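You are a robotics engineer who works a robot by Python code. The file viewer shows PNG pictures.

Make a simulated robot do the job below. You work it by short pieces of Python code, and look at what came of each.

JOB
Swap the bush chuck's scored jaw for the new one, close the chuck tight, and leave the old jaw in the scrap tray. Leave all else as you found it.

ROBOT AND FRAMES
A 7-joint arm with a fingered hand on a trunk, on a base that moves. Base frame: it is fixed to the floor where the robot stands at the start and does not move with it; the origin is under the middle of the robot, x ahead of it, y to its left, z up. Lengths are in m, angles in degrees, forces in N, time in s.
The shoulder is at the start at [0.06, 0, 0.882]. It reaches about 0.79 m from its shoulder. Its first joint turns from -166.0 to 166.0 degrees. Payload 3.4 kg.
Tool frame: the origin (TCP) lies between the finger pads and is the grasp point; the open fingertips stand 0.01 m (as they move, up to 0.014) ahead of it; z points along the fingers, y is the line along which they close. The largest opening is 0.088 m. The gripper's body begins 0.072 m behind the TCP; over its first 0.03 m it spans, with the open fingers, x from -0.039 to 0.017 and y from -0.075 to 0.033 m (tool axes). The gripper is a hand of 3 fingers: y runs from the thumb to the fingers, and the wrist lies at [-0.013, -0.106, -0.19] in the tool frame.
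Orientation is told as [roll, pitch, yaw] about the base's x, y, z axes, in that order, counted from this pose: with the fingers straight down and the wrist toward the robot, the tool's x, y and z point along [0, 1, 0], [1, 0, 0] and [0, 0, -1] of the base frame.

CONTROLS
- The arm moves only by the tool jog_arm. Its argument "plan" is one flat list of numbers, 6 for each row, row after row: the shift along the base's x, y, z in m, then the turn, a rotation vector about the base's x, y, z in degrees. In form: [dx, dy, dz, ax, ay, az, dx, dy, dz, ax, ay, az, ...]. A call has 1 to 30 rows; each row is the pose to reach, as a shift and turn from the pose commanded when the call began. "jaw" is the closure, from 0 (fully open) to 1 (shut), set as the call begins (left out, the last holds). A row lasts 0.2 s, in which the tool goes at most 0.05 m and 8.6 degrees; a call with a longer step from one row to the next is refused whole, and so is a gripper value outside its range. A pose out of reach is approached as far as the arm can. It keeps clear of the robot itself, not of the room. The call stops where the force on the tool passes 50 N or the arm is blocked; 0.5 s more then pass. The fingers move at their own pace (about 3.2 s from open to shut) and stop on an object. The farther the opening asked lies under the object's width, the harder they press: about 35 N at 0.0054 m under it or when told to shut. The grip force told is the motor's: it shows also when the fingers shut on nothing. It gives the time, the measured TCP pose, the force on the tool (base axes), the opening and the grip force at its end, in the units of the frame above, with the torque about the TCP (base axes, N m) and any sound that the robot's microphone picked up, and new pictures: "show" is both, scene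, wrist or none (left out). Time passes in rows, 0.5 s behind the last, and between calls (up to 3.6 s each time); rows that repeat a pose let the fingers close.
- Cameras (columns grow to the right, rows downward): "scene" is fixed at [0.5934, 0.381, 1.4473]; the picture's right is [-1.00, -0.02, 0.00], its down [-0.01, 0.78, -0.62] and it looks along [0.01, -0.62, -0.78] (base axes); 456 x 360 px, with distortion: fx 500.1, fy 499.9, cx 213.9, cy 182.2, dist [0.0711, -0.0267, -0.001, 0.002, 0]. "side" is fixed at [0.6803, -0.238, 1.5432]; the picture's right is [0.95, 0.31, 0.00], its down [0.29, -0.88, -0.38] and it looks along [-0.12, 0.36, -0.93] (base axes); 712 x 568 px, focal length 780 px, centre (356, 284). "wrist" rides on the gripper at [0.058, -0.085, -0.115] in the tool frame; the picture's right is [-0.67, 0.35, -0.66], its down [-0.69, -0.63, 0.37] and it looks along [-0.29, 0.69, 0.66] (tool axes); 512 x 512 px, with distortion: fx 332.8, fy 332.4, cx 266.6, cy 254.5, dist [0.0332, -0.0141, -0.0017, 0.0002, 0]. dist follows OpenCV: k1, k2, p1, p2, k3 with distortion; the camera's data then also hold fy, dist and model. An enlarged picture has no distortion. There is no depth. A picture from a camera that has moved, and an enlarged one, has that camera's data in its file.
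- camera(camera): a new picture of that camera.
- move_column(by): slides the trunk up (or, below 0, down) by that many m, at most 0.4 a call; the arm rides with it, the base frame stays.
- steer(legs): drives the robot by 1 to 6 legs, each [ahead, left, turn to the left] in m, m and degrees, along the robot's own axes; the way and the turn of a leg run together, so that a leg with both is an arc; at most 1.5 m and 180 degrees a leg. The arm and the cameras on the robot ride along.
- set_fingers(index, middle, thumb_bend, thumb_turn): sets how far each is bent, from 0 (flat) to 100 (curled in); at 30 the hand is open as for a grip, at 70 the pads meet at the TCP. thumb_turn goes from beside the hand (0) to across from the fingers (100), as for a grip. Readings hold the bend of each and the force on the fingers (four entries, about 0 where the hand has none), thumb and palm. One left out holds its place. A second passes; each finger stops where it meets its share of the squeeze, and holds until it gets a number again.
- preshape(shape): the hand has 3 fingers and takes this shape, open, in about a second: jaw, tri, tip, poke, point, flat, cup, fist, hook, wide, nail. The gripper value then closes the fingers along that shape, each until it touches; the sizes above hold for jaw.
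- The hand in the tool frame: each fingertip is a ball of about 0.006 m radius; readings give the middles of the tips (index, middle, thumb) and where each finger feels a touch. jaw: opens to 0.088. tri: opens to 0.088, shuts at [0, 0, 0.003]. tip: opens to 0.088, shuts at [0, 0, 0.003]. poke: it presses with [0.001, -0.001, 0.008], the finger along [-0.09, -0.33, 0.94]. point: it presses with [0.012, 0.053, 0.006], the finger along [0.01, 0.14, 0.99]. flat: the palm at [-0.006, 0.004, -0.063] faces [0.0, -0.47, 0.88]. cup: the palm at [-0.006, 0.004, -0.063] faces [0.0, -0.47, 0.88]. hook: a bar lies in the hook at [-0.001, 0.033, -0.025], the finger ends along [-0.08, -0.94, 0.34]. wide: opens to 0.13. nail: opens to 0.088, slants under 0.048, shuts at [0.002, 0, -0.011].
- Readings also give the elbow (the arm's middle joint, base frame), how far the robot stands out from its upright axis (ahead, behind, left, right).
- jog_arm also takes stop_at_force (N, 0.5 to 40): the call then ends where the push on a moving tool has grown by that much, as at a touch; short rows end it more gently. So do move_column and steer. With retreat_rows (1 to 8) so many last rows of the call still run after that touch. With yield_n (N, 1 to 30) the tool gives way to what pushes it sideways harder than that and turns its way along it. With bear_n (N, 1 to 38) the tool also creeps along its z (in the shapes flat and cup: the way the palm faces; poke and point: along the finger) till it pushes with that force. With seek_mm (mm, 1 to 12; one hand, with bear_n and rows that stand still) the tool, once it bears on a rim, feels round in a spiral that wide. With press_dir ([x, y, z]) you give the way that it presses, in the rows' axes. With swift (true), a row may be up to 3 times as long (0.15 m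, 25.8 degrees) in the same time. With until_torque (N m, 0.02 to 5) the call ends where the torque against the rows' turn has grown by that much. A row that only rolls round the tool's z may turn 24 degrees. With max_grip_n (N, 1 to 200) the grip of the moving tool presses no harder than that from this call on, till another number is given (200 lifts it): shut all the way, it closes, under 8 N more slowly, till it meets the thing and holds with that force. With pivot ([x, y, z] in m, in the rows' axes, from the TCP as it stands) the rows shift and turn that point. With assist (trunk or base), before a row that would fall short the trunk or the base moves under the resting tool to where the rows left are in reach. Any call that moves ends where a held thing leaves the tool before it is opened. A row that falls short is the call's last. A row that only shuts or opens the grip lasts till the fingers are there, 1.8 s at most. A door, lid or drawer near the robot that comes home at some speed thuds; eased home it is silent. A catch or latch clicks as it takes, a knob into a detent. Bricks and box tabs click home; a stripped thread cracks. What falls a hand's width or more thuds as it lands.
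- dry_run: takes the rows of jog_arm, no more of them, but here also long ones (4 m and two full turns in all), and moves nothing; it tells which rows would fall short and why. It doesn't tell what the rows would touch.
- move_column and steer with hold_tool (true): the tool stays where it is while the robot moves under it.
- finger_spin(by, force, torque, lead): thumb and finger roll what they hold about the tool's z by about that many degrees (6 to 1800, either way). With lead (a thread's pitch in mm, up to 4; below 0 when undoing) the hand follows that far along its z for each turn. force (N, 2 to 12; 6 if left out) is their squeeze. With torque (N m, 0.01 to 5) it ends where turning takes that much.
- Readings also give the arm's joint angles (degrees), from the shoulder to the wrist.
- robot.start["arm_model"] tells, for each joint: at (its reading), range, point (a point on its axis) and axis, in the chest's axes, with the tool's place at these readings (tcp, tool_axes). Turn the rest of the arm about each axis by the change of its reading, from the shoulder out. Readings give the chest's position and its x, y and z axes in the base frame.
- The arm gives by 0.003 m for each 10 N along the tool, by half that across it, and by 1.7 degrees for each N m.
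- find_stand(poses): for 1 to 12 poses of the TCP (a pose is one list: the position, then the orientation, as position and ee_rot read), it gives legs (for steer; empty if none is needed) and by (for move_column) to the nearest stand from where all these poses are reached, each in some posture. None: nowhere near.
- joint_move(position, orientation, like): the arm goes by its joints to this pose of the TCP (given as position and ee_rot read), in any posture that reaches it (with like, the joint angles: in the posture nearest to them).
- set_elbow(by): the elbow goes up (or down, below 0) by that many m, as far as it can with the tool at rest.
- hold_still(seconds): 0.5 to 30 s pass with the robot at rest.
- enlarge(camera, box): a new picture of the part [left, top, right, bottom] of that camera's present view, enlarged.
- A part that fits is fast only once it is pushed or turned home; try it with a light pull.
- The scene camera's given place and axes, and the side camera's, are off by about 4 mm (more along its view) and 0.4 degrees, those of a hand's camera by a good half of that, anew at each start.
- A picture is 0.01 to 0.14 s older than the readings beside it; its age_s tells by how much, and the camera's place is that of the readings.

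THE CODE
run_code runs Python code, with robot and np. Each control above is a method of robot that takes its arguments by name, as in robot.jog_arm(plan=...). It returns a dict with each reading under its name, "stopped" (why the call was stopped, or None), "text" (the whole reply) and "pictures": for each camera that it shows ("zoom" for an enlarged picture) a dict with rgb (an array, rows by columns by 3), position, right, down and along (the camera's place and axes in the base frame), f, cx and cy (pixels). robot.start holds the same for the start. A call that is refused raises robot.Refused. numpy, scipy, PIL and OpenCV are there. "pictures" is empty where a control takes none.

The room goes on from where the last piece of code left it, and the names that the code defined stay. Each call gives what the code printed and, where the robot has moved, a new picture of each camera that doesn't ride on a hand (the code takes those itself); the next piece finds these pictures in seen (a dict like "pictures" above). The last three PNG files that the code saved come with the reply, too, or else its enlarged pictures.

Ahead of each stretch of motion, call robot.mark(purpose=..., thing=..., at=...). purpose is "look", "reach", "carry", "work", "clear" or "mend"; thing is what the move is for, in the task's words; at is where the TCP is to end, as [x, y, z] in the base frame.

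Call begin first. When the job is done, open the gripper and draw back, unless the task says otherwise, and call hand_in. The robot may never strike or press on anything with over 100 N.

Request:
begin()

```text
The code runs in /workdir/runs/start0.
t: 0.0
position: [0.2845, -0.2401, 1.0092]
ee_rot: [0.0, 0.0, 0.1]
contact_force: [0.4, 0.2, -0.4]
wrist_torque: [0.0, -0.01, -0.01]
grip_width: 0.0875
finger_force: 0.0
shape: jaw
bend: [30.0, 30.0, 30.0, 97.0]
finger forces: [0.0, 0.0, 0.0, 0.0, 0.1, 0.0]
fingertips: [[0.0053, 0.0495, 0.0016], [-0.0086, 0.0501, 0.0031], [0.0006, -0.0503, 0.0013]]
joint angles: [34.1, -15.1, -24.3, 99.5, 25.7, 75.1, -61.2]
elbow: [0.0219, 0.009, 1.1405]
trunk travel left (down, up): [-0.355, 0.235]
robot x, y, heading: [-0.0007, 0.0048, 0.3]
stands out: [0.349, 0.245, 0.239, 0.301]
chest position: [-0.0001, 0.0009, 0.8835]
chest axes: [[1.0, 0.0, 0.0008], [0.0, 1.0, -0.0003], [-0.0008, 0.0003, 1.0]]
at 0 s; pictures: scene, side
```

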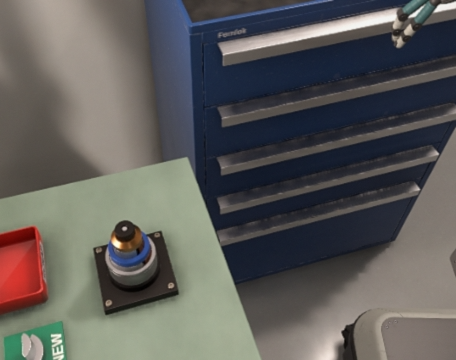

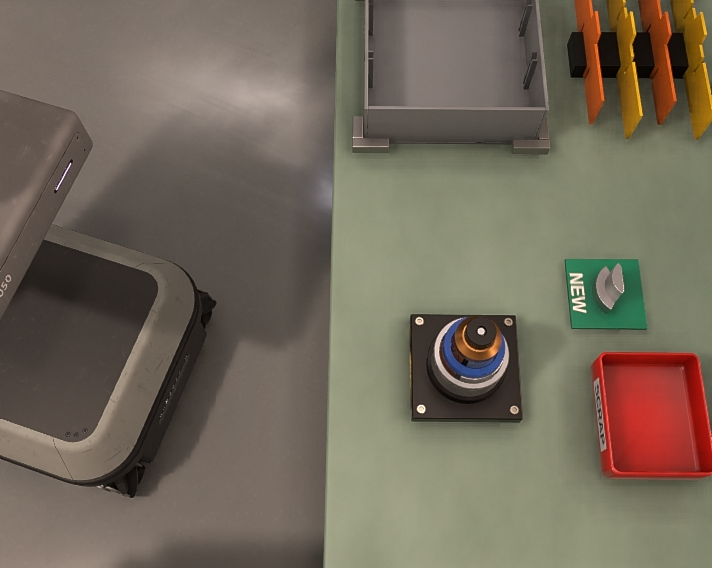

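```python
from PIL import Image
import cv2
print(robot.start.keys())
print(robot.start["arm_model"])
def sv(p,n): Image.fromarray(np.asarray(p['rgb']).astype('uint8')).save(n)
Z={}
r=robot.enlarge(camera='side',box=[400,300,530,430]); Z['s1']=r['pictures']['zoom']; sv(Z['s1'],'a.png')
print({k:v for k,v in Z['s1'].items() if k!='rgb'}, Z['s1']['rgb'].shape)
r=robot.enlarge(camera='scene',box=[85,205,190,320]); Z['c1']=r['pictures']['zoom']; sv(Z['c1'],'b.png')
print({k:v for k,v in Z['c1'].items() if k!='rgb'}, Z['c1']['rgb'].shape)
r=robot.enlarge(camera='side',box=[555,245,655,345]); Z['s2']=r['pictures']['zoom']; sv(Z['s2'],'c.png')
print(r['text'])
```

```text
dict_keys(['stopped', 'text', 't', 'position', 'ee_rot', 'contact_force', 'wrist_torque', 'grip_width', 'finger_force', 'shape', 'bend', 'finger forces', 'fingertips', 'joint angles', 'elbow', 'trunk travel left (down, up)', 'robot x, y, heading', 'stands out', 'chest position', 'chest axes', 'pictures', 'arm_model'])
{'at': [34.12, -15.11, -24.33, 99.48, 25.75, 75.14, -61.21], 'range': [[-164.0, 164.0], [-84.0, 118.0], [-147.0, 147.0], [2.0, 147.0], [-164.0, 164.0], [-115.0, 115.0], [-172.0, 172.0]], 'point': [[0.0606, -0.0002, -0.1532], [0.0607, -0.0002, 0.0003], [0.0439, 0.0112, 0.0757], [0.0217, 0.0092, 0.2598], [0.0696, -0.0748, 0.3012], [0.1807, -0.2537, 0.317], [0.2227, -0.2537, 0.2611]], 'axis': [[-0.0008, 0.0003, -1.0], [0.5609, 0.8279, -0.0002], [-0.2151, 0.146, 0.9656], [0.8405, 0.5312, 0.1069], [0.526, -0.8472, 0.0747], [0.7004, 0.4813, 0.527], [0.6012, 0.0001, -0.7991]], 'slides': [False, False, False, False, False, False, False], 'tcp': [0.2864, -0.241, 0.1271], 'tool_axes': [[0.0001, 1.0, 0.0002], [1.0, -0.0001, -0.0008], [-0.0008, 0.0002, -1.0]]}
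{'position': array([ 0.6803, -0.238 ,  1.5432]), 'right': array([0.9496, 0.3134, 0.    ]), 'down': array([ 0.2904, -0.88  , -0.3758]), 'along': array([-0.1178,  0.3569, -0.9267]), 'f': 3409.2, 'cx': -120.2, 'cy': -69.9, 'age_s': 0.1} (568, 712, 3)
{'position': array([0.5934, 0.381 , 1.4473]), 'right': array([-0.9999, -0.0162,  0.    ]), 'down': array([-0.0126,  0.7808, -0.6247]), 'along': array([ 0.0101, -0.6246, -0.7809]), 'f': 1570.7, 'cx': 467.2, 'cy': -71.5, 'age_s': 0.091} (360, 456, 3)
5.68 times; it has an f, cx and cy of its own
at 0 s; pictures: a.png, b.png, c.png
```

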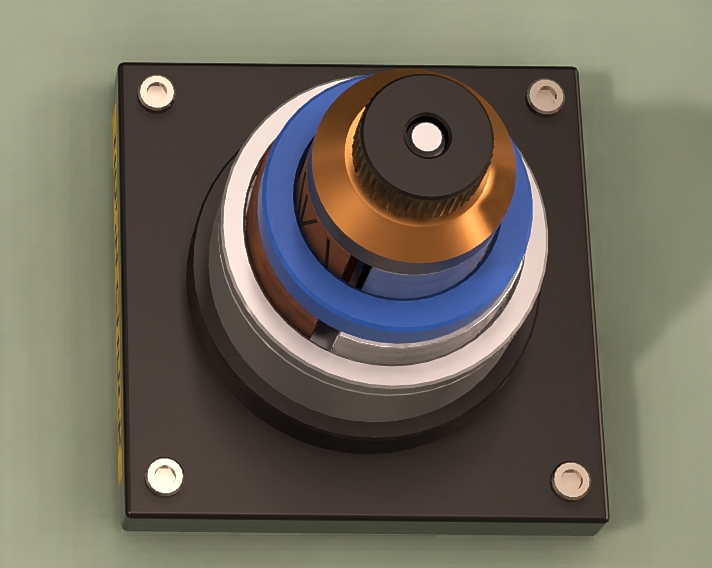

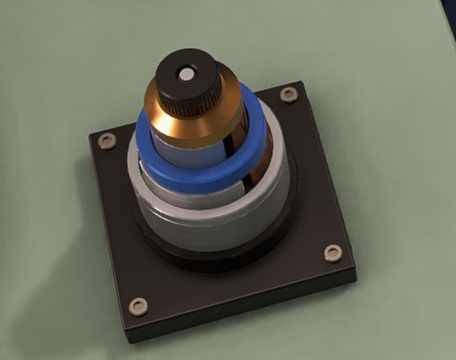

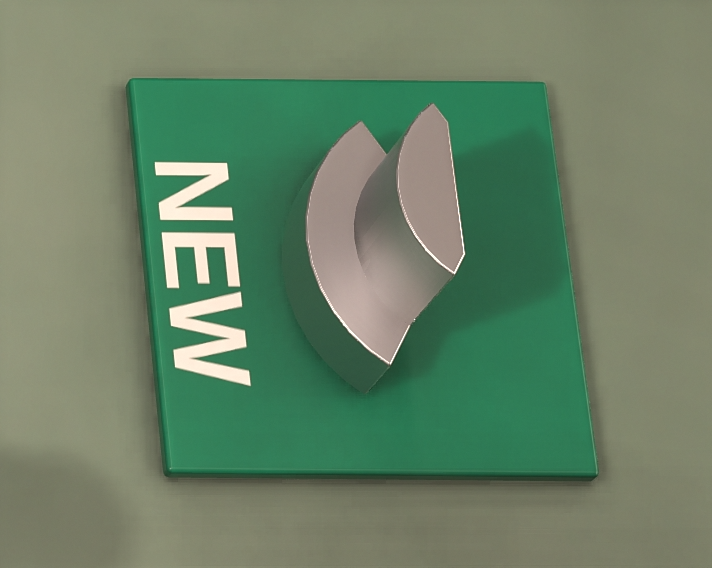

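```python
r=robot.enlarge(camera='scene',box=[98,215,168,290]); Z['c2']=r['pictures']['zoom']; 
Image.fromarray(Z['c2']['rgb']).resize((912,720),Image.LANCZOS).save('a.png')
r=robot.camera(camera='wrist'); Z['w0']=r['pictures']['wrist']; sv(Z['w0'],'b.png')
print({k:v for k,v in Z['w0'].items() if k!='rgb'})
r=robot.enlarge(camera='scene',box=[0,305,70,360]); Z['c3']=r['pictures']['zoom']; 
Image.fromarray(Z['c3']['rgb']).resize((912,720),Image.LANCZOS).save('c.png')
print({k:v for k,v in robot.start['pictures']['scene'].items() if k!='rgb'})
```

```text
{'position': array([ 0.1997, -0.183 ,  1.1231]), 'right': array([ 0.3478, -0.6689,  0.6569]), 'down': array([-0.6292, -0.6859, -0.3654]), 'along': array([ 0.6951, -0.2862, -0.6595]), 'f': 332.8, 'cx': 266.6, 'cy': 254.5, 'fy': 332.4, 'dist': array([ 0.0332, -0.0141, -0.0017,  0.0002,  0.    ]), 'model': 'radial', 'age_s': 0.081}
{'position': array([0.5934, 0.381 , 1.4473]), 'right': array([-0.9999, -0.0162,  0.    ]), 'down': array([-0.0126,  0.7808, -0.6247]), 'along': array([ 0.0101, -0.6246, -0.7809]), 'f': 500.1, 'cx': 213.9, 'cy': 182.2, 'fy': 499.9, 'dist': array([ 0.0711, -0.0267, -0.001 ,  0.002 ,  0.    ]), 'model': 'radial', 'age_s': 0.091}
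at 0 s; pictures: a.png, b.png, c.png
```

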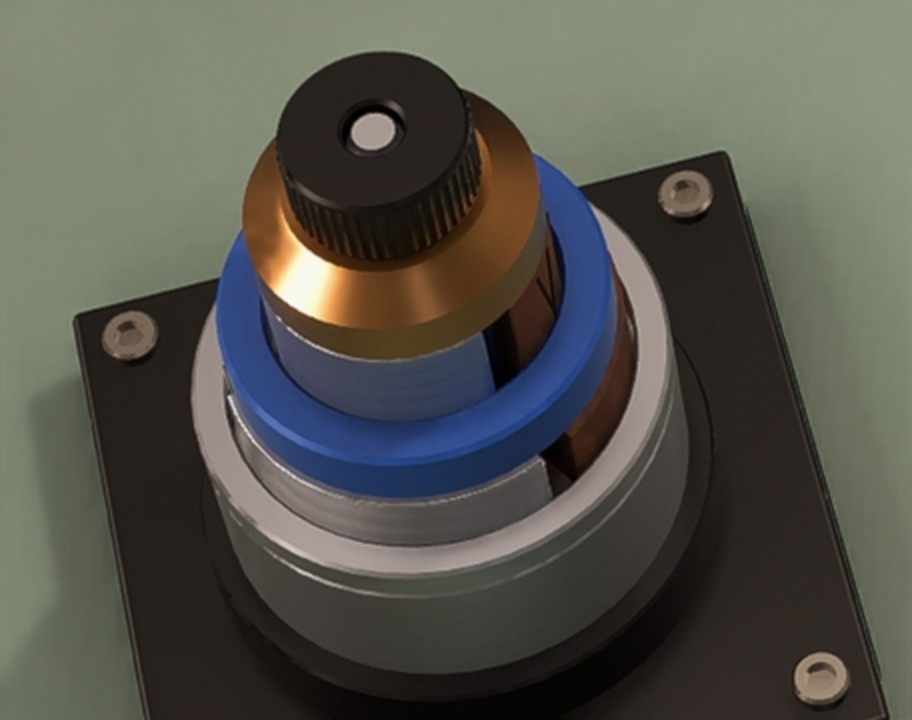

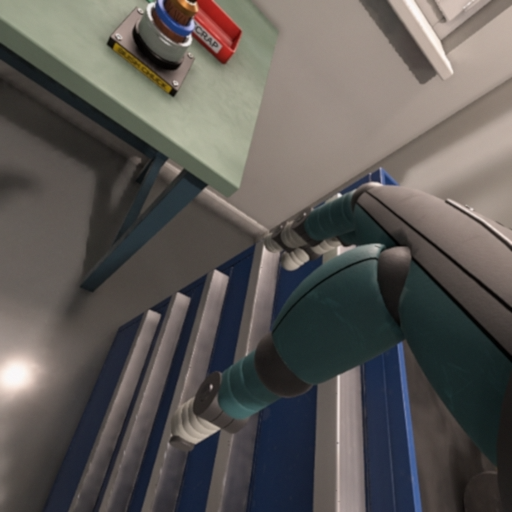

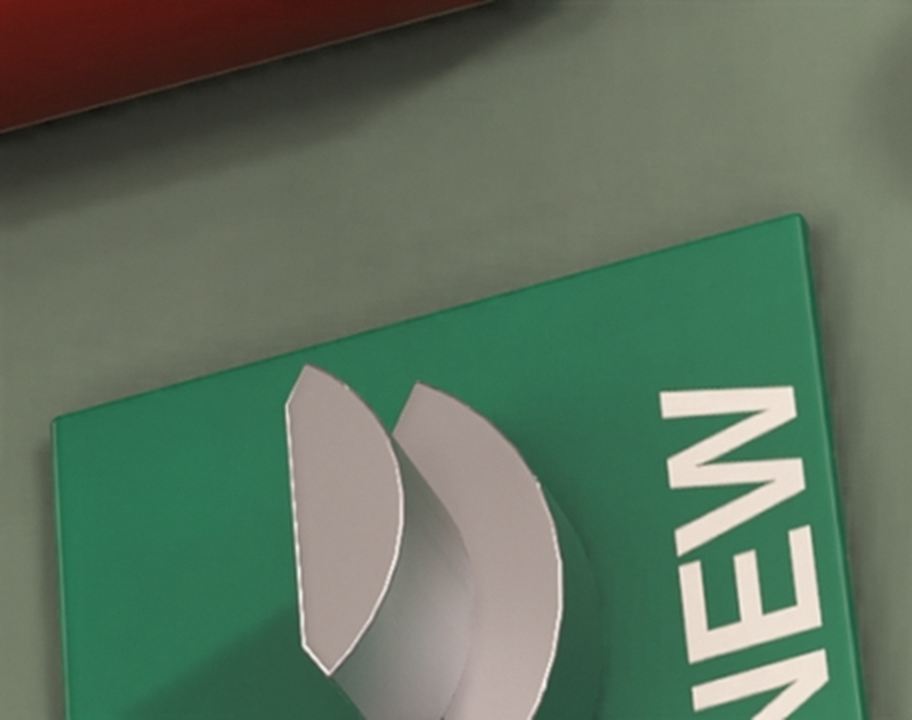

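```python
r=robot.enlarge(camera='wrist',box=[100,0,210,110]); Z['w1']=r['pictures']['zoom']
Image.fromarray(Z['w1']['rgb']).resize((1024,1024),Image.LANCZOS).save('a.png')
def ray(p,u,v):
    if 'dist' in p and p.get('dist') is not None:
        K=np.array([[p['f'],0,p['cx']],[0,p.get('fy',p['f']),p['cy']],[0,0,1]])
        x,y=cv2.undistortPoints(np.array([[[u,v]]],float),K,np.array(p['dist']))[0,0]
    else:
        x,y=(u-p['cx'])/p['f'],(v-p['cy'])/p['f']
    d=x*np.array(p['right'])+y*np.array(p['down'])+np.array(p['along'])
    return np.array(p['position'],float),d/np.linalg.norm(d)
def tri(*obs):
    A=np.zeros((3,3));b=np.zeros(3);rs=[ray(*o) for o in obs]
    for o,d in rs:
        M=np.eye(3)-np.outer(d,d);A+=M;b+=M@o
    X=np.linalg.solve(A,b)
    return X,[np.round((np.eye(3)-np.outer(d,d))@(X-o)*1000,1) for o,d in rs]
def onz(p,u,v,z):
    o,d=ray(p,u,v);return o+d*(z-o[2])/d[2]
def proj(p,X):
    X=np.atleast_2d(X)-np.array(p['position'])
    c=np.stack([X@np.array(p['right']),X@np.array(p['down']),X@np.array(p['along'])],1)
    K=np.array([[p['f'],0,p['cx']],[0,p.get('fy',p['f']),p['cy']],[0,0,1]])
    return cv2.projectPoints(c,np.zeros(3),np.zeros(3),K,np.array(p.get('dist',np.zeros(5)),float))[0][:,0]
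np.set_printoptions(precision=4,suppress=True)
pairs={'stud':((427,136),(186,73.5)),'sTL':((156,92),(333.5,253)),'sTR':((545,96),(138,306)),'sBL':((164,476),(289,94)),'sBR':((571,481),(107,141)),
'cTL':((119,64),(355,268)),'cTR':((578,67),(124,330)),'cBL':((124,516),(302,81)),'cBR':((609,521),(89,134))}
for k,(a,b) in pairs.items(): print(k,*tri((Z['s1'],*a),(Z['c1'],*b)))
pairs2={'gBL':((166,472),(801/2,213/2)),'gBR':((597,476),(53/2,420/2)),'jtop1':((454,273),(306/2,365/2)),'jtop2':((464,254),(287/2,405/2)),'jtop3':((447,122),(304/2,647/2)),'jtop4':((433,103),(329/2,673/2)),'jf1':((390,364),(418/2,381/2))}
for k,(a,b) in pairs2.items(): print(k,*tri((Z['s2'],*a),(Z['c3'],*b)))
```

```text
stud [0.7185 0.0095 0.8807] [array([1.8, 0.3, 0.2]), array([-1.8, -0.3, -0.2])]
sTL [0.6601 0.0393 0.7747] [array([1.8, 0.3, 0. ]), array([-1.8, -0.3, -0. ])]
sTR [0.7483 0.0676 0.7746] [array([1.6, 0.3, 0.2]), array([-1.6, -0.3, -0.2])]
sBL [ 0.6885 -0.049   0.7741] [array([2.1, 0.3, 0.1]), array([-2.1, -0.3, -0.1])]
sBR [ 0.7769 -0.0206  0.773 ] [array([1.7, 0.3, 0.3]), array([-1.7, -0.3, -0.3])]
cTL [0.6496 0.0448 0.7707] [array([2. , 0.3, 0. ]), array([-2. , -0.3, -0. ])]
cTR [0.7539 0.0782 0.7719] [array([1.3, 0.2, 0.2]), array([-1.3, -0.2, -0.2])]
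cBL [ 0.6828 -0.0597  0.7699] [array([2.4, 0.4, 0.1]), array([-2.4, -0.4, -0.1])]
cBR [ 0.7875 -0.0261  0.7702] [array([1.4, 0.3, 0.3]), array([-1.4, -0.3, -0.3])]
gBL [0.8147 0.0882 0.7587] [array([1.2, 0.2, 0.3]), array([-1.2, -0.2, -0.3])]
gBR [0.8909 0.1127 0.7584] [array([0.7, 0.1, 0.3]), array([-0.7, -0.1, -0.3])]
jtop1 [0.848  0.1235 0.8018] [array([0.8, 0.1, 0.2]), array([-0.8, -0.1, -0.2])]
jtop2 [0.849  0.1277 0.8018] [array([0.7, 0.1, 0.2]), array([-0.7, -0.1, -0.2])]
jtop3 [0.841  0.1522 0.802 ] [array([0.7, 0.1, 0.2]), array([-0.7, -0.1, -0.2])]
jtop4 [0.8378 0.1549 0.8025] [array([0.7, 0.1, 0.2]), array([-0.7, -0.1, -0.2])]
jf1 [0.8461 0.1146 0.7757] [array([0.8, 0.1, 0.2]), array([-0.8, -0.1, -0.2])]
at 0 s; pictures: a.png
```

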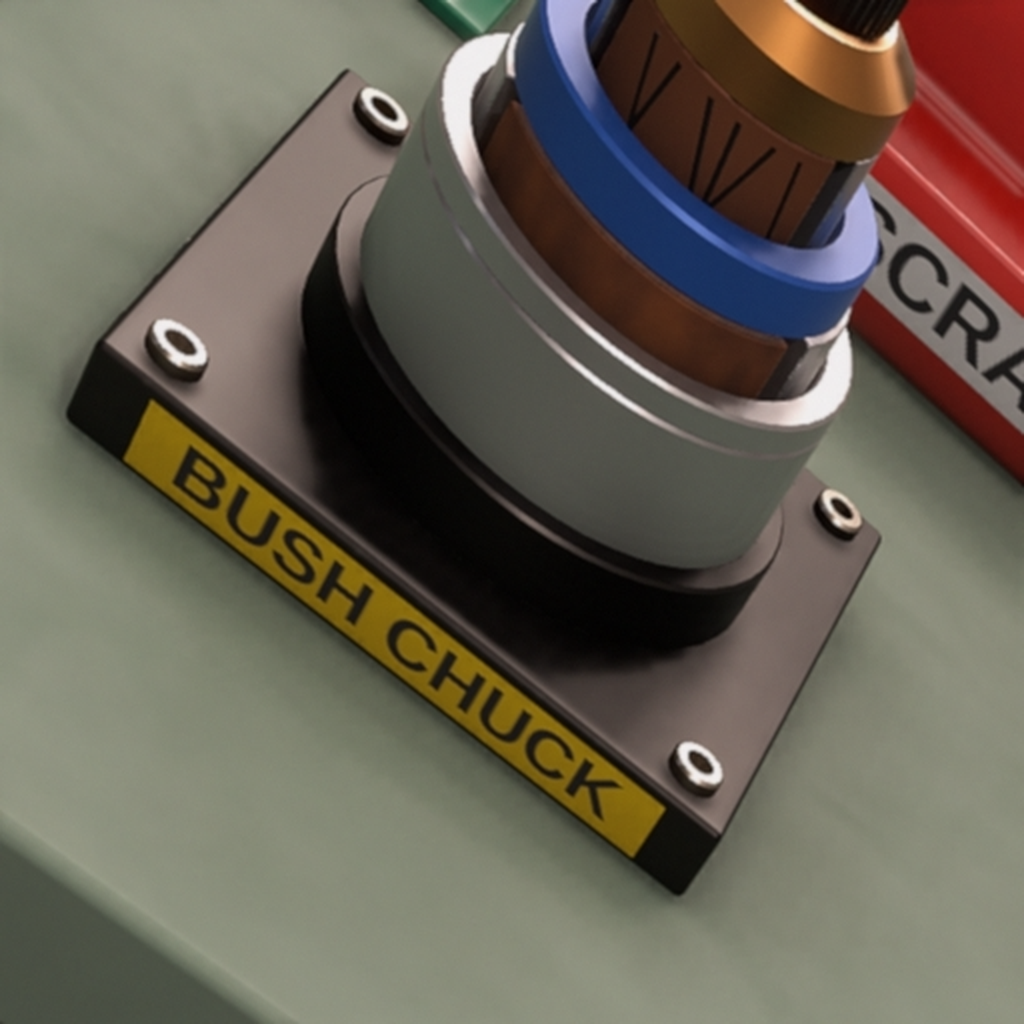

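```python
from scipy.optimize import least_squares
from scipy.spatial.transform import Rotation as Rot
wp={'sTL':(177,343),'sBL':(697,765),'sTR':(382,110),'sBR':(840,510),'cTL':(104,340),'cBL':(721,836),'cTR':(346,69),'cBR':(881,538)}
OBS=[]
for k,(a,b) in pairs.items(): OBS+=[(k,'side',Z['s1'],a),(k,'scene',Z['c1'],b)]
for k,(a,b) in pairs2.items(): OBS+=[(k,'side',Z['s2'],a),(k,'scene',Z['c3'],(b[0]-.25,b[1]-.25))]
for k,a in wp.items(): OBS+=[(k,'wrist',Z['w1'],(a[0]/2-.25,a[1]/2-.25))]
CAL={c:np.zeros(6) for c in ['side','scene','wrist']}
def corr(p,cam,cal=None):
    c=(cal or CAL)[cam]
    R=np.stack([p['right'],p['down'],p['along']],1)
    R2=R@Rot.from_rotvec(c[3:]).as_matrix()
    q=dict(p);q['position']=np.array(p['position'])+R@c[:3];q['right'],q['down'],q['along']=R2.T
    return q
def bundle(extra=None):
    global CAL,PT
    names=sorted(set(o[0] for o in OBS))
    X0=[tri(*[(o[2],*o[3]) for o in OBS if o[0]==n])[0] for n in names]
    cams=['side','scene','wrist']
    def f(x):
        cal={c:x[6*i:6*i+6] for i,c in enumerate(cams)}
        P={n:x[18+3*i:21+3*i] for i,n in enumerate(names)}
        res=[]
        for n,c,p,uv in OBS:
            q=corr(p,c,cal)
            dist=np.linalg.norm(P[n]-q['position'])
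            res+=list((proj(q,P[n])[0]-uv)/q['f']*dist/0.0003)
        for c in cams:
            s=0.6 if c=='wrist' else 1
            res+=list(cal[c][:3]/(s*np.array([.0025,.0025,.004])))+list(cal[c][3:]/(s*np.radians(.25)))
        if extra: res+=list(extra(P,cal))
        return np.array(res)
    s=least_squares(f,np.concatenate([np.zeros(18)]+X0),x_scale=0.001)
    CAL={c:s.x[6*i:6*i+6] for i,c in enumerate(cams)}
    PT={n:s.x[18+3*i:21+3*i] for i,n in enumerate(names)}
    print('cost',s.cost,len(s.fun))
def ex(P,cal):
    zs=[P[k][2] for k in ['sTL','sTR','sBL','sBR']];zc=[P[k][2] for k in ['cTL','cTR','cBL','cBR']]
    c=np.mean([P[k] for k in ['sTL','sTR','sBL','sBR']],0)
    return list((np.array(zs)-np.mean(zs))/.0002)+list((np.array(zc)-np.mean(zc))/.0002)+list((c-P['stud'])[:2]/.0002)
bundle(ex)
print(CAL)
for k,v in PT.items(): print(k,v)
```

```text
cost 17.574146292965587 108
{'side': array([ 0.0022,  0.0007,  0.0031, -0.0016, -0.0004, -0.0009]), 'scene': array([ 0.0008, -0.0025, -0.0013,  0.0034,  0.0018,  0.0031]), 'wrist': array([-0.0006,  0.0001, -0.0008,  0.0025,  0.0003,  0.0012])}
cBL [ 0.6829 -0.0621  0.7759]
cBR [ 0.7868 -0.0293  0.7757]
cTL [0.6502 0.0415 0.7758]
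cTR [0.7537 0.0747 0.7757]
gBL [0.8142 0.0844 0.7635]
gBR [0.8898 0.1087 0.7634]
jf1 [0.8454 0.1107 0.7803]
jtop1 [0.8474 0.1195 0.806 ]
jtop2 [0.8483 0.1237 0.806 ]
jtop3 [0.8405 0.1481 0.8058]
jtop4 [0.8373 0.1508 0.8063]
sBL [ 0.6884 -0.0516  0.7789]
sBR [ 0.7763 -0.0235  0.7789]
sTL [0.6603 0.0363 0.7789]
sTR [0.7481 0.0642 0.7789]
stud [0.7183 0.0063 0.885 ]
at 0 s; pictures: none, as the robot has not moved
```

```python
AX=np.array([0.7183,0.0063])
S1=corr(Z['s1'],'side');C2=corr(Z['c2'],'scene');W1=corr(Z['w1'],'wrist')
def fitc(obs,z0=.85,ax=None):
    ax=AX if ax is None else ax
    def f(x): return [np.linalg.norm(onz(p,u,v,x[0])[:2]-ax)-x[1] for p,u,v in obs]
    s=least_squares(f,[z0,.02]);return s.x,np.round(s.fun*1000,1)
h=lambda p,L:[(p,u/2-.25,v/2-.25) for u,v in L]
o=lambda p,L:[(p,u,v) for u,v in L]
CIR={
'nut top':o(S1,[(363,137),(493,137),(428,75),(428,199)])+h(C2,[(278,135),(471,125),(380,52),(370,208)]),
'nut bot':o(S1,[(415,220),(380,208),(455,208)])+h(C2,[(380,259),(320,245),(450,232)]),
'cone edge top':o(S1,[(312,165),(516,165),(415,264)])+h(C2,[(243,215),(390,329),(541,200)])+h(W1,[(860,116),(780,82),(700,15)]),
'cone edge bot':o(S1,[(410,275),(350,255)])+h(C2,[(390,361),(480,332),(320,347)])+h(W1,[(850,163),(760,123),(680,45)]),
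'ring top in':o(S1,[(293,195),(400,299),(330,272)])+h(C2,[(410,421),(566,275),(300,385)])+h(W1,[(800,247),(700,200),(610,100)]),
'ring top out':o(S1,[(265,195),(400,329),(532,195)])+h(C2,[(410,462),(608,265),(217,305)])+h(W1,[(800,287),(700,245),(600,150)]),
'ring bot out':o(S1,[(395,343),(258,215)])+h(C2,[(410,497),(540,452)])+h(W1,[(790,337),(650,260),(560,165)]),
'cup top in':o(S1,[(385,366),(244,225),(310,345)])+h(C2,[(420,546),(636,340),(560,498)])+h(W1,[(760,398),(600,300),(490,180)]),
'cup top out':o(S1,[(385,388),(221,225),(548,235)])+h(C2,[(420,578),(671,340),(193,375)])+h(W1,[(760,428),(600,342),(470,200)]),
'cup bot':o(S1,[(370,423)])+h(C2,[(450,676)])+h(W1,[(700,568),(500,460)]),
}
FC={}
for k,v in CIR.items():
    x,e=fitc(v);FC[k]=x;print(k,x,e)
S2=corr(Z['s2'],'side')
print('jaw top arc',[onz(S2,u,v,.806) for u,v in [(454,273),(464,254),(447,122),(433,103),(398,180),(410,228),(408,135)]])
print('foot arc',[onz(S2,u,v,.7803) for u,v in [(390,364),(413,321),(361,122),(386,154),(308,230),(330,305),(325,165),(355,230)]])
print('foot bot',[onz(S2,u,v,.7635) for u,v in [(366,393),(282,260)]])
print('gaps', [ (lambda X:(np.degrees(np.arctan2(*(X[:2]-AX)[::-1])),np.linalg.norm(X[:2]-AX)))(onz(p,u,v,FC['ring bot out'][0])) for p,u,v in o(S1,[(318,320),(339,332)])+h(C2,[(541,456),(569,433)])+h(W1,[(789,338),(808,340),(514,100),(510,80)])])
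```

```text
nut top [0.8849 0.0132] [-0.3  0.1 -0.1  0.   0.1  0.4 -0.1 -0.2]
nut bot [0.8723 0.0136] [ 0.2  0.4 -0.5 -0.2  0.1 -0.1]
cone edge top [0.849 0.019] [ 0.6  6.2 -2.6  7.7 -8.1  2.7  7.4 -7.7 -6.1]
cone edge bot [0.8571 0.021 ] [ 0.1  0.2  0.  -0.1 -0.1 -0.2 -0.1  0.2]
ring top in [0.8422 0.0221] [ 0.2 -0.2 -0.   0.   0.3 -0.2 -0.3  0.2  0. ]
ring top out [0.8401 0.0285] [-0.4 -0.6  0.8 -0.8  0.   0.7 -1.1  0.7  0.7]
ring bot out [0.8329 0.0292] [-0.2 -0.3  0.1  0.1  0.5 -0.3  0. ]
cup top in [0.8229 0.0316] [-0.1 -0.7  0.5  0.2 -0.8  0.5  0.5 -1.5  1.3]
cup top out [0.8205 0.0359] [-0.2 -0.2  0.2 -0.1 -0.   0.1 -0.2 -0.3  0.8]
cup bot [0.7937 0.0375] [-0.7  0.3  1.  -0.6]
jaw top arc [array([0.8474, 0.1195, 0.806 ]), array([0.8483, 0.1237, 0.806 ]), array([0.8405, 0.148 , 0.806 ]), array([0.8374, 0.1509, 0.806 ]), array([0.8344, 0.1341, 0.806 ]), array([0.8382, 0.1256, 0.806 ]), array([0.8343, 0.1433, 0.806 ])]
foot arc [array([0.8455, 0.1107, 0.7803]), array([0.8478, 0.1203, 0.7803]), array([0.8308, 0.1565, 0.7803]), array([0.8365, 0.1516, 0.7803]), array([0.8259, 0.132 , 0.7803]), array([0.8328, 0.1186, 0.7803]), array([0.8262, 0.1458, 0.7803]), array([0.8341, 0.1347, 0.7803])]
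foot bot [array([0.846 , 0.1113, 0.7635]), array([0.8257, 0.1326, 0.7635])]
gaps [(np.float64(-107.10571907028682), np.float64(0.029372304320017528)), (np.float64(-97.16725177192296), np.float64(0.029440836863601272)), (np.float64(132.00893254662466), np.float64(0.02990918564126193)), (np.float64(142.2910703045624), np.float64(0.02999050379259087)), (np.float64(-109.11141938535428), np.float64(0.02990535089068643)), (np.float64(-100.7923033124491), np.float64(0.03001135143295699)), (np.float64(147.62522609309784), np.float64(0.03124834248528912)), (np.float64(139.92731754518587), np.float64(0.030664251819104486))]
at 0 s; pictures: none, as the robot has not moved
```

```python
print(fitc(CIR['cone edge top'],.865))
SD=corr(robot.start['pictures']['side'],'side');SC=corr(robot.start['pictures']['scene'],'scene');W0=corr(Z['w0'],'wrist')
print('table z',tri((W1,680/2,895/2),(S1,126,532)), tri((W1,67/2,411/2),(corr(Z['c1'],'scene'),356,281)))
print('edge',onz(SD,337,5,.762),onz(SD,325,560,.762),onz(SC,187,157,.762),onz(SC,260,358,.762), tri((SC,187,157),(W0,239,188)))
print('tray',[onz(SD,u,v,.785) for u,v in [(600,353),(698,354),(614,476),(712,476)]], tri((SD,615,475),(SC,37,227)),tri((SD,601,354),(SC,46,290)))
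print('base',[onz(SD,u,v,z) for z in (.1,.2,.3) for u,v in [(195,290),(130,460)]])
print('leg foot',onz(W0,88,288,0))
print('cab',onz(SC,395,240,0),onz(SC,240,283,0), tri((SC,222,55),(W0,262,240)))
poses=[[.718,.006,.88,0,0,17],[.718,.006,.95,0,0,17],[.84,.135,.795,0,0,17],[.89,0,.80,0,0,17],[.68,.14,.77,0,0,17]]
print(robot.find_stand(poses=poses))
Image.fromarray(Z['w0']['rgb']).resize((1024,1024),Image.LANCZOS).save('a.png')
```

```text
(array([0.8638, 0.0209]), array([-0.1,  0.8, -0.3,  0.7, -1.1,  0.2, -2. , -0.5,  2.3]))
table z (array([ 0.684 , -0.0622,  0.7607]), [array([ 0., -0., -0.]), array([-0.,  0.,  0.])]) (array([0.6503, 0.0418, 0.7615]), [array([-0.,  0., -0.]), array([ 0., -0.,  0.])])
edge [0.442  0.4127 0.762 ] [ 0.6438 -0.2137  0.762 ] [ 0.6503 -0.2331  0.762 ] [0.5332 0.1339 0.762 ] (array([ 0.6504, -0.2351,  0.7596]), [array([-0.1,  0.1, -0.1]), array([ 0.1, -0.1,  0.1])])
tray [array([0.8433, 0.0586, 0.785 ]), array([0.9372, 0.0885, 0.785 ]), array([ 0.8806, -0.0571,  0.785 ]), array([ 0.9689, -0.0279,  0.785 ])] (array([ 0.8782, -0.0576,  0.7903]), [array([-1.7, -0.3, -0.5]), array([1.7, 0.3, 0.5])]) (array([0.8391, 0.0528, 0.7957]), [array([-2.9, -0.5, -0.8]), array([2.9, 0.5, 0.8])])
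base [array([0.2003, 0.2024, 0.1   ]), array([ 0.2169, -0.1433,  0.1   ]), array([0.2337, 0.1719, 0.2   ]), array([ 0.2492, -0.1498,  0.2   ]), array([0.2672, 0.1414, 0.3   ]), array([ 0.2816, -0.1563,  0.3   ])]
leg foot [ 0.6815 -0.1792  0.    ]
cab [-0.005  -0.5448  0.    ] [ 0.5197 -0.3752  0.    ] (array([ 0.5625, -0.3275,  0.8563]), [array([-25.4,  29.7, -39.3]), array([ 25.4, -29.7,  39.3])])
{'stopped': None, 'text': 'legs: [[0.3, 0.0, 0.0]]\nby: 0.0', 'legs': [[0.3, 0.0, 0.0]], 'by': 0.0, 'pictures': {}}
at 0 s; pictures: scene, side, a.png
```

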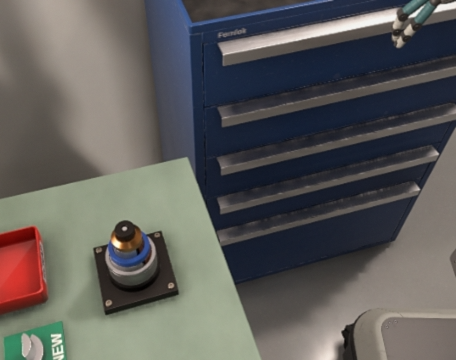

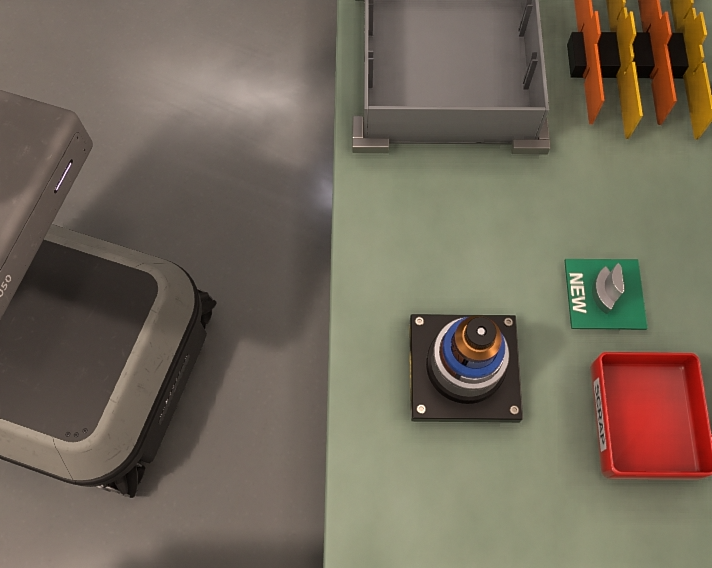

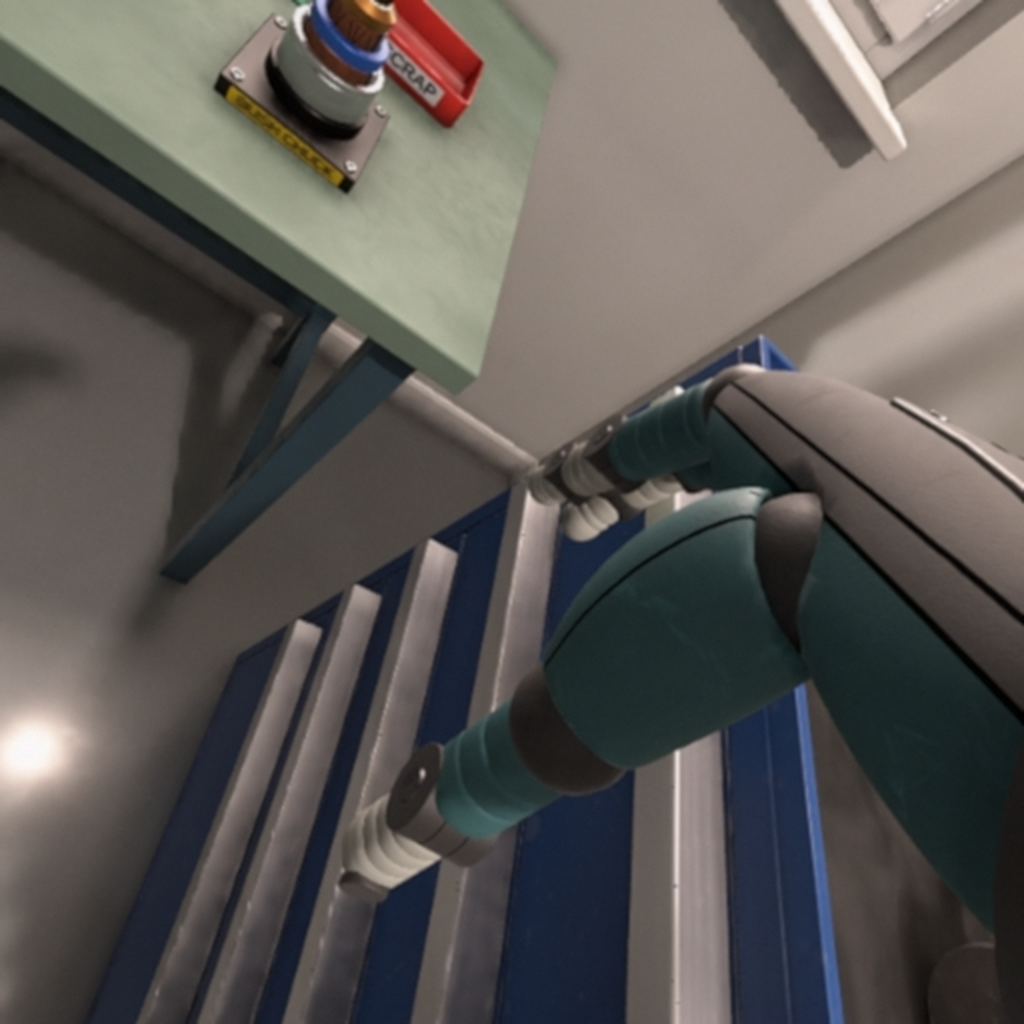

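```python
TH=np.radians(17.6);U=np.array([np.cos(TH),np.sin(TH),0]);V=np.array([-np.sin(TH),np.cos(TH),0]);ZZ=np.array([0,0,1.])
robot.mark(purpose='reach',thing='bush chuck',at=[0.666,-0.167,1.009])
r=robot.steer(legs=[[0.316,-0.073,17.6]]);print(r['text']);last=r
Z['w2']=robot.camera(camera='wrist')['pictures']['wrist'];sv(Z['w2'],'a.png')
```

```text
t: 2.4
position: [0.6649, -0.1706, 1.0095]
ee_rot: [0.0, -0.2, 17.3]
contact_force: [-0.4, -0.4, 0.4]
wrist_torque: [-0.02, -0.03, -0.01]
grip_width: 0.0876
finger_force: 0.0
shape: jaw
bend: [30.0, 30.0, 30.0, 97.0]
finger forces: [0.0, 0.0, 0.1, 0.0, 0.0, 0.0]
fingertips: [[0.0053, 0.0495, 0.0016], [-0.0086, 0.0501, 0.0031], [0.0006, -0.0503, 0.0013]]
joint angles: [34.1, -15.2, -24.3, 99.6, 25.8, 75.1, -61.2]
elbow: [0.34, -0.01, 1.1402]
trunk travel left (down, up): [-0.355, 0.235]
robot x, y, heading: [0.3174, -0.0298, 17.3]
stands out: [0.349, 0.263, 0.276, 0.301]
chest position: [0.3193, -0.0268, 0.8818]
chest axes: [[0.9546, 0.2977, 0.0007], [-0.2977, 0.9546, -0.0002], [-0.0008, 0.0, 1.0]]
at 2 s; pictures: scene, side, a.png
```

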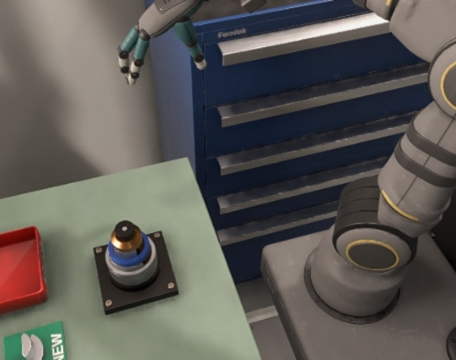

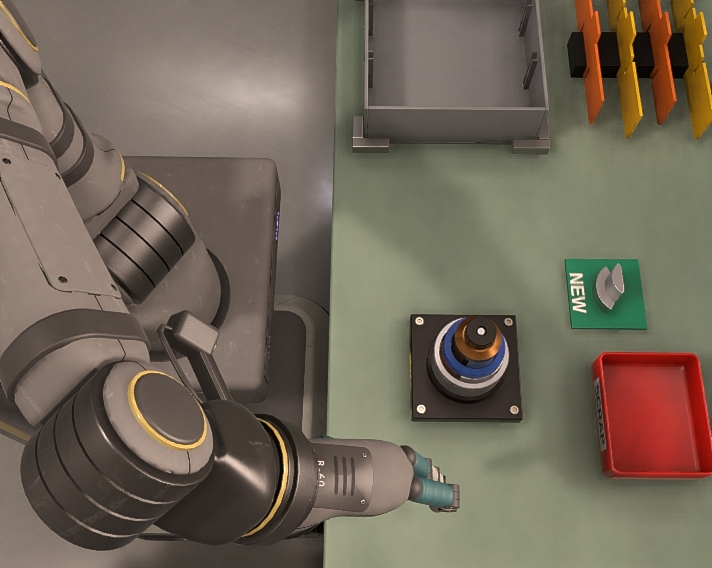

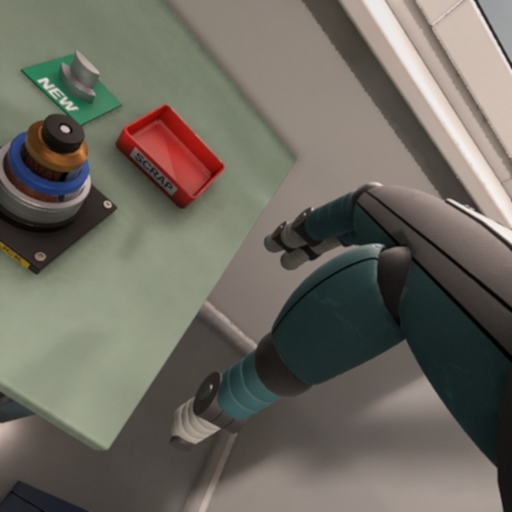

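```python
R0=np.array([[0,1,0],[1,0,0],[0,0,-1.]]).T
def Rtool(r): return Rot.from_euler('xyz',r['ee_rot'],degrees=True).as_matrix()@R0
def tips(r): return np.array(r['position'])+np.array(r['fingertips'])@Rtool(r).T
def zoom(cam,box): return robot.enlarge(camera=cam,box=[int(b) for b in box])['pictures']['zoom']
def circ(c,z,r,n=72):
    a=np.linspace(0,2*np.pi,n);return np.stack([c[0]+r*np.cos(a),c[1]+r*np.sin(a),z+0*a],1)
def show(p,cam,fn,s=2,curves=(),balls=()):
    im=cv2.resize(np.ascontiguousarray(p['rgb']),None,fx=s,fy=s,interpolation=cv2.INTER_CUBIC);q=corr(p,cam)
    for c in curves:
        for u,v in proj(q,c):
            if abs(u)<1e4 and abs(v)<1e4: cv2.circle(im,(int(round((u+.5)*s-.5)),int(round((v+.5)*s-.5))),1,(0,255,0),-1)
    for b in balls:
        u,v=proj(q,b)[0];rr=0.006*q['f']/((b-q['position'])@q['along'])
        cv2.circle(im,(int((u+.5)*s),int((v+.5)*s)),int(rr*s),(255,0,0),1)
    Image.fromarray(im).save(fn);return im
Z['w3']=zoom('wrist',[0,105,170,275]);show(Z['w3'],'wrist','a.png',2,[np.array(list(PT.values())),circ(AX,.8849,.0132),circ(AX,.8422,.0221)])
Z['w4']=zoom('wrist',[20,30,125,135]);show(Z['w4'],'wrist','b.png',2,[np.array(list(PT.values()))])
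Z['c4']=zoom('scene',[110,15,215,98]);show(Z['c4'],'scene','c.png',2,balls=tips(last))
```

```text
at 2 s; pictures: a.png, b.png, c.png
```

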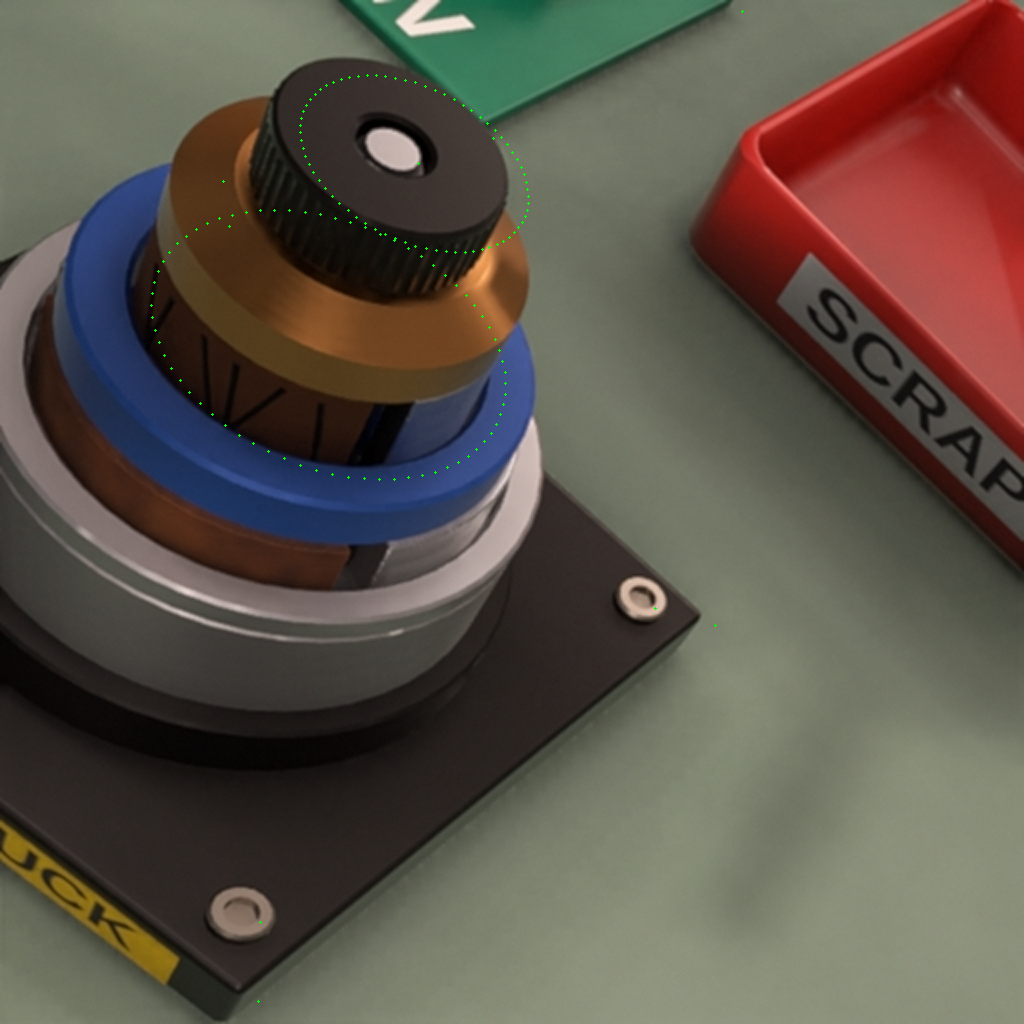

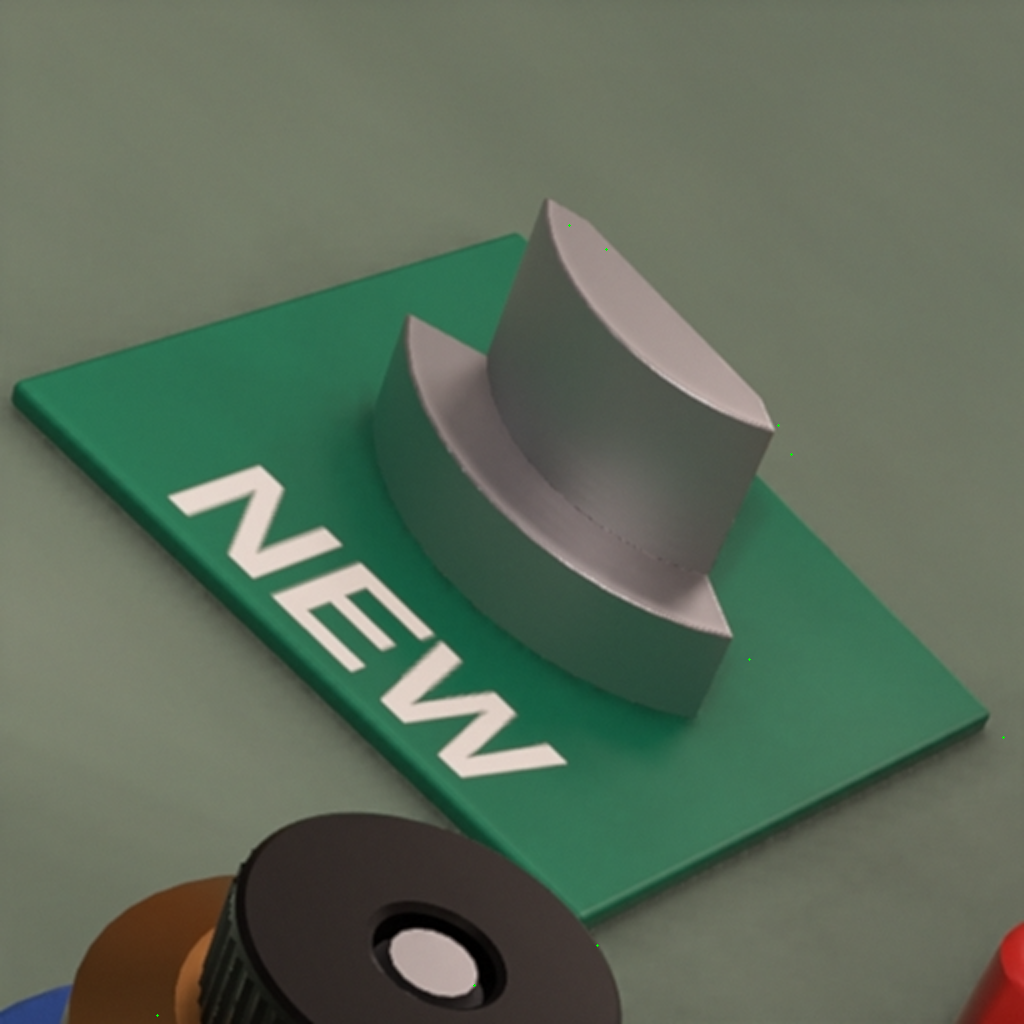

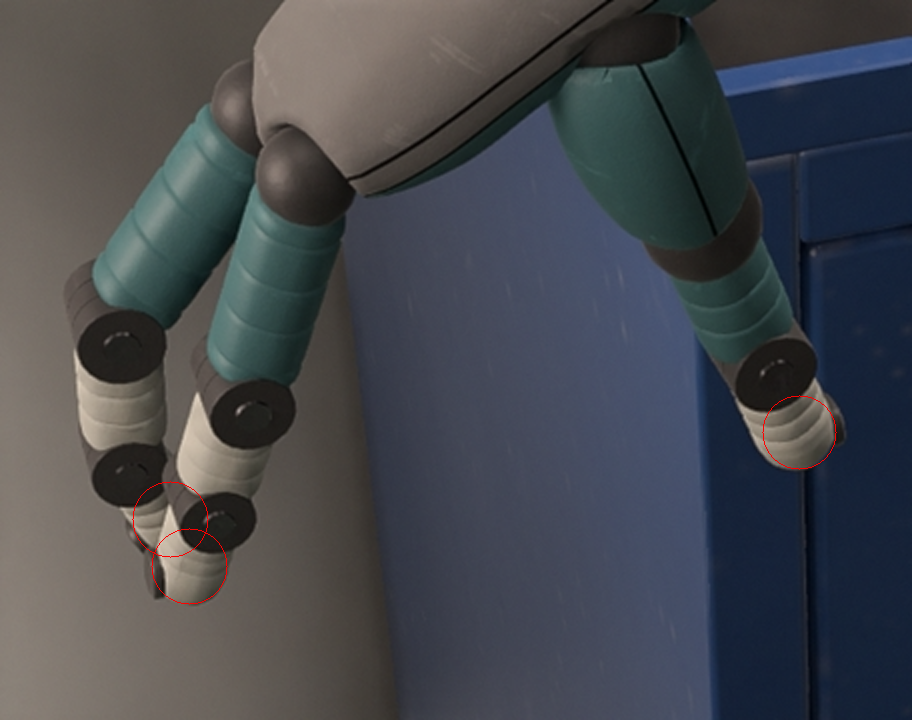

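```python
def add(p,cam,d,s=2):
    for k,a in d.items(): OBS.append((k,cam,p,((a[0]+.5)/s-.5,(a[1]+.5)/s-.5)))
add(Z['w3'],'wrist',{'stud':(393,149),'sBL':(240,912),'sBR':(642,598),'cBL':(239,990),'cBR':(701,614)})
add(Z['w4'],'wrist',{'stud':(434,962),'jtop1':(774,431),'jtop2':(762,400),'jtop3':(590,221),'jtop4':(548,198),'jf1':(732,636),'gBR':(989,714),'gBL':(583,919)})
def ex2(P,cal):
    q=corr(Z['c4'],'scene',cal);q0=C4old
    return ex(P,cal)+list(((proj(q,T0)-proj(q0,T0))/q['f']*.7/.0008).ravel()[[0,1,4,5]])
C4old=corr(Z['c4'],'scene');T0=tips(last)
bundle(ex2);print(CAL)
for k,v in PT.items(): print(k,v)
def path(pts,step=0.035,astep=7):
    rows=[];prev=np.zeros(6)
    for p in pts:
        p=np.array(list(p)+[0]*(6-len(p)),float)
        n=max(1,int(np.ceil(max(np.linalg.norm(p[:3]-prev[:3])/step,np.linalg.norm(p[3:]-prev[3:])/astep))))
        rows+=[prev+(p-prev)*(i+1)/n for i in range(n)];prev=p
    return [float(x) for x in np.ravel(rows)]
d=np.array([*PT['stud'][:2],.92])-last['position']
print(robot.dry_run(plan=path([d,d-[0,0,.04]]))['text'])
```

```text
cost 35.68714271956402 138
{'side': array([ 0.0008,  0.0007,  0.0022,  0.0014, -0.0005, -0.0084]), 'scene': array([ 0.0033, -0.0018, -0.0035,  0.0036, -0.0001, -0.0004]), 'wrist': array([ 0.0017,  0.0008, -0.0005,  0.0082, -0.0037, -0.0032])}
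cBL [ 0.6817 -0.06    0.7775]
cBR [ 0.7853 -0.0263  0.7774]
cTL [0.6485 0.0434 0.7774]
cTR [0.7517 0.0773 0.7774]
gBL [0.8121 0.0874 0.7664]
gBR [0.8872 0.1122 0.7664]
jf1 [0.843  0.1139 0.7828]
jtop1 [0.8449 0.1227 0.8084]
jtop2 [0.8458 0.1269 0.8086]
jtop3 [0.8379 0.1512 0.8086]
jtop4 [0.8345 0.154  0.8088]
sBL [ 0.687  -0.0495  0.7805]
sBR [ 0.7748 -0.0208  0.7806]
sTL [0.6585 0.0382 0.7805]
sTR [0.7462 0.0668 0.7806]
stud [0.7166 0.0086 0.8858]
every row is in reach
fingertips at the last pose, as now bent (base frame): [[0.762, 0.027, 0.878], [0.767, 0.014, 0.877], [0.669, -0.007, 0.879]]
at 2 s; pictures: scene, side
```

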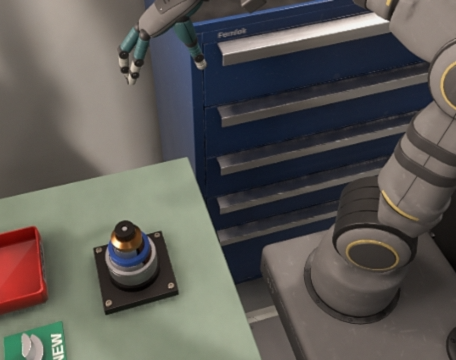

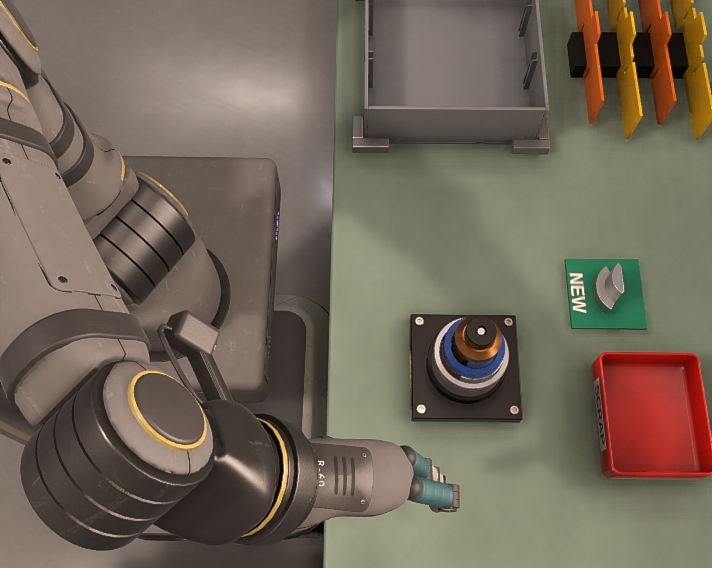

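```python
AX=PT['stud'][:2].copy()
def brief(r):
    global last;last=r
    for k in ['stopped','t','position','ee_rot','contact_force','wrist_torque','grip_width','finger_force','finger forces','fingertips','joint angles']: print(k,r.get(k),end='; ')
    std=('t:','position','ee_rot','contact_force','wrist_torque','grip_width','finger','shape','bend','joint angles','elbow','trunk travel','robot x','stands out','chest')
    print('\n',[l for l in r['text'].split('\n') if not l.startswith(std)])
robot.mark(purpose='reach',thing="bush chuck's nut",at=[*map(float,AX),0.883])
r=robot.preshape(shape='tip');brief(r)
CMD=np.array(r['position'])
def go(*pts,step=0.035,astep=7,**kw):
    global CMD
    P=[list(np.array(p[:3])-CMD)+list(p[3:]) for p in pts]
    r=robot.jog_arm(plan=path(P,step,astep),**kw);brief(r)
    CMD=np.array(pts[-1][:3],float) if not r['stopped'] else np.array(r['position'])
    return r
r=go([AX[0]-.008,AX[1]-.028,.925],[*AX,.905],jaw=0.5)
def views(c=None,w=.045,curves=(),balls=True,cams=('wrist','scene','side')):
    c=np.array(last['position']) if c is None else np.array(c);out={}
    for cam,fn in zip(cams,'abc'):
        p=robot.camera(camera=cam)['pictures'][cam];q=corr(p,cam);H,W=p['rgb'].shape[:2]
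        u,v=proj(q,c)[0];hw=w*q['f']/((c-q['position'])@q['along'])
        box=[max(0,u-hw),max(0,v-hw),min(W,u+hw),min(H,v+hw)]
        z=zoom(cam,box);out[cam]=z
        show(z,cam,fn+'.png',2 if cam!='side' else 1.5,curves,tips(last) if balls else ())
    return out
V1=views([*AX,.89],curves=[circ(AX,.8858,.0132),PT['stud']]);L1=last
```

```text
stopped None; t 3.2; position [0.6647, -0.1706, 1.0095]; ee_rot [0.0, -0.2, 17.3]; contact_force [0.1, -0.5, 0.2]; wrist_torque [-0.01, -0.04, -0.01]; grip_width 0.0856; finger_force 0.1; finger forces [0.0, 0.1, 0.0, 0.0, 0.0, 0.0]; fingertips [[0.0, 0.0473, 0.0019], [-0.0077, -0.0026, -0.0365], [0.0006, -0.0503, 0.0013]]; joint angles [34.1, -15.2, -24.3, 99.6, 25.8, 75.1, -61.2]; 
 []
stopped None; t 6.2; position [0.7172, 0.0067, 0.905]; ee_rot [0.0, -0.2, 17.3]; contact_force [0.6, -0.4, 0.8]; wrist_torque [0.0, -0.01, 0.0]; grip_width 0.0423; finger_force 0.0; finger forces [0.0, 0.0, 0.0, 0.0, 0.0, 0.1]; fingertips [[0.0, 0.0279, 0.0026], [-0.0069, -0.0033, -0.0402], [0.0002, -0.0282, 0.0019]]; joint angles [26.7, -21.8, 2.3, 125.7, 22.3, 43.8, -36.1]; 
 ["joints allow a turn about the tool's z of: [170.0, -140.0]"]
at 6 s; pictures: scene, side, a.png, b.png, c.png
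```

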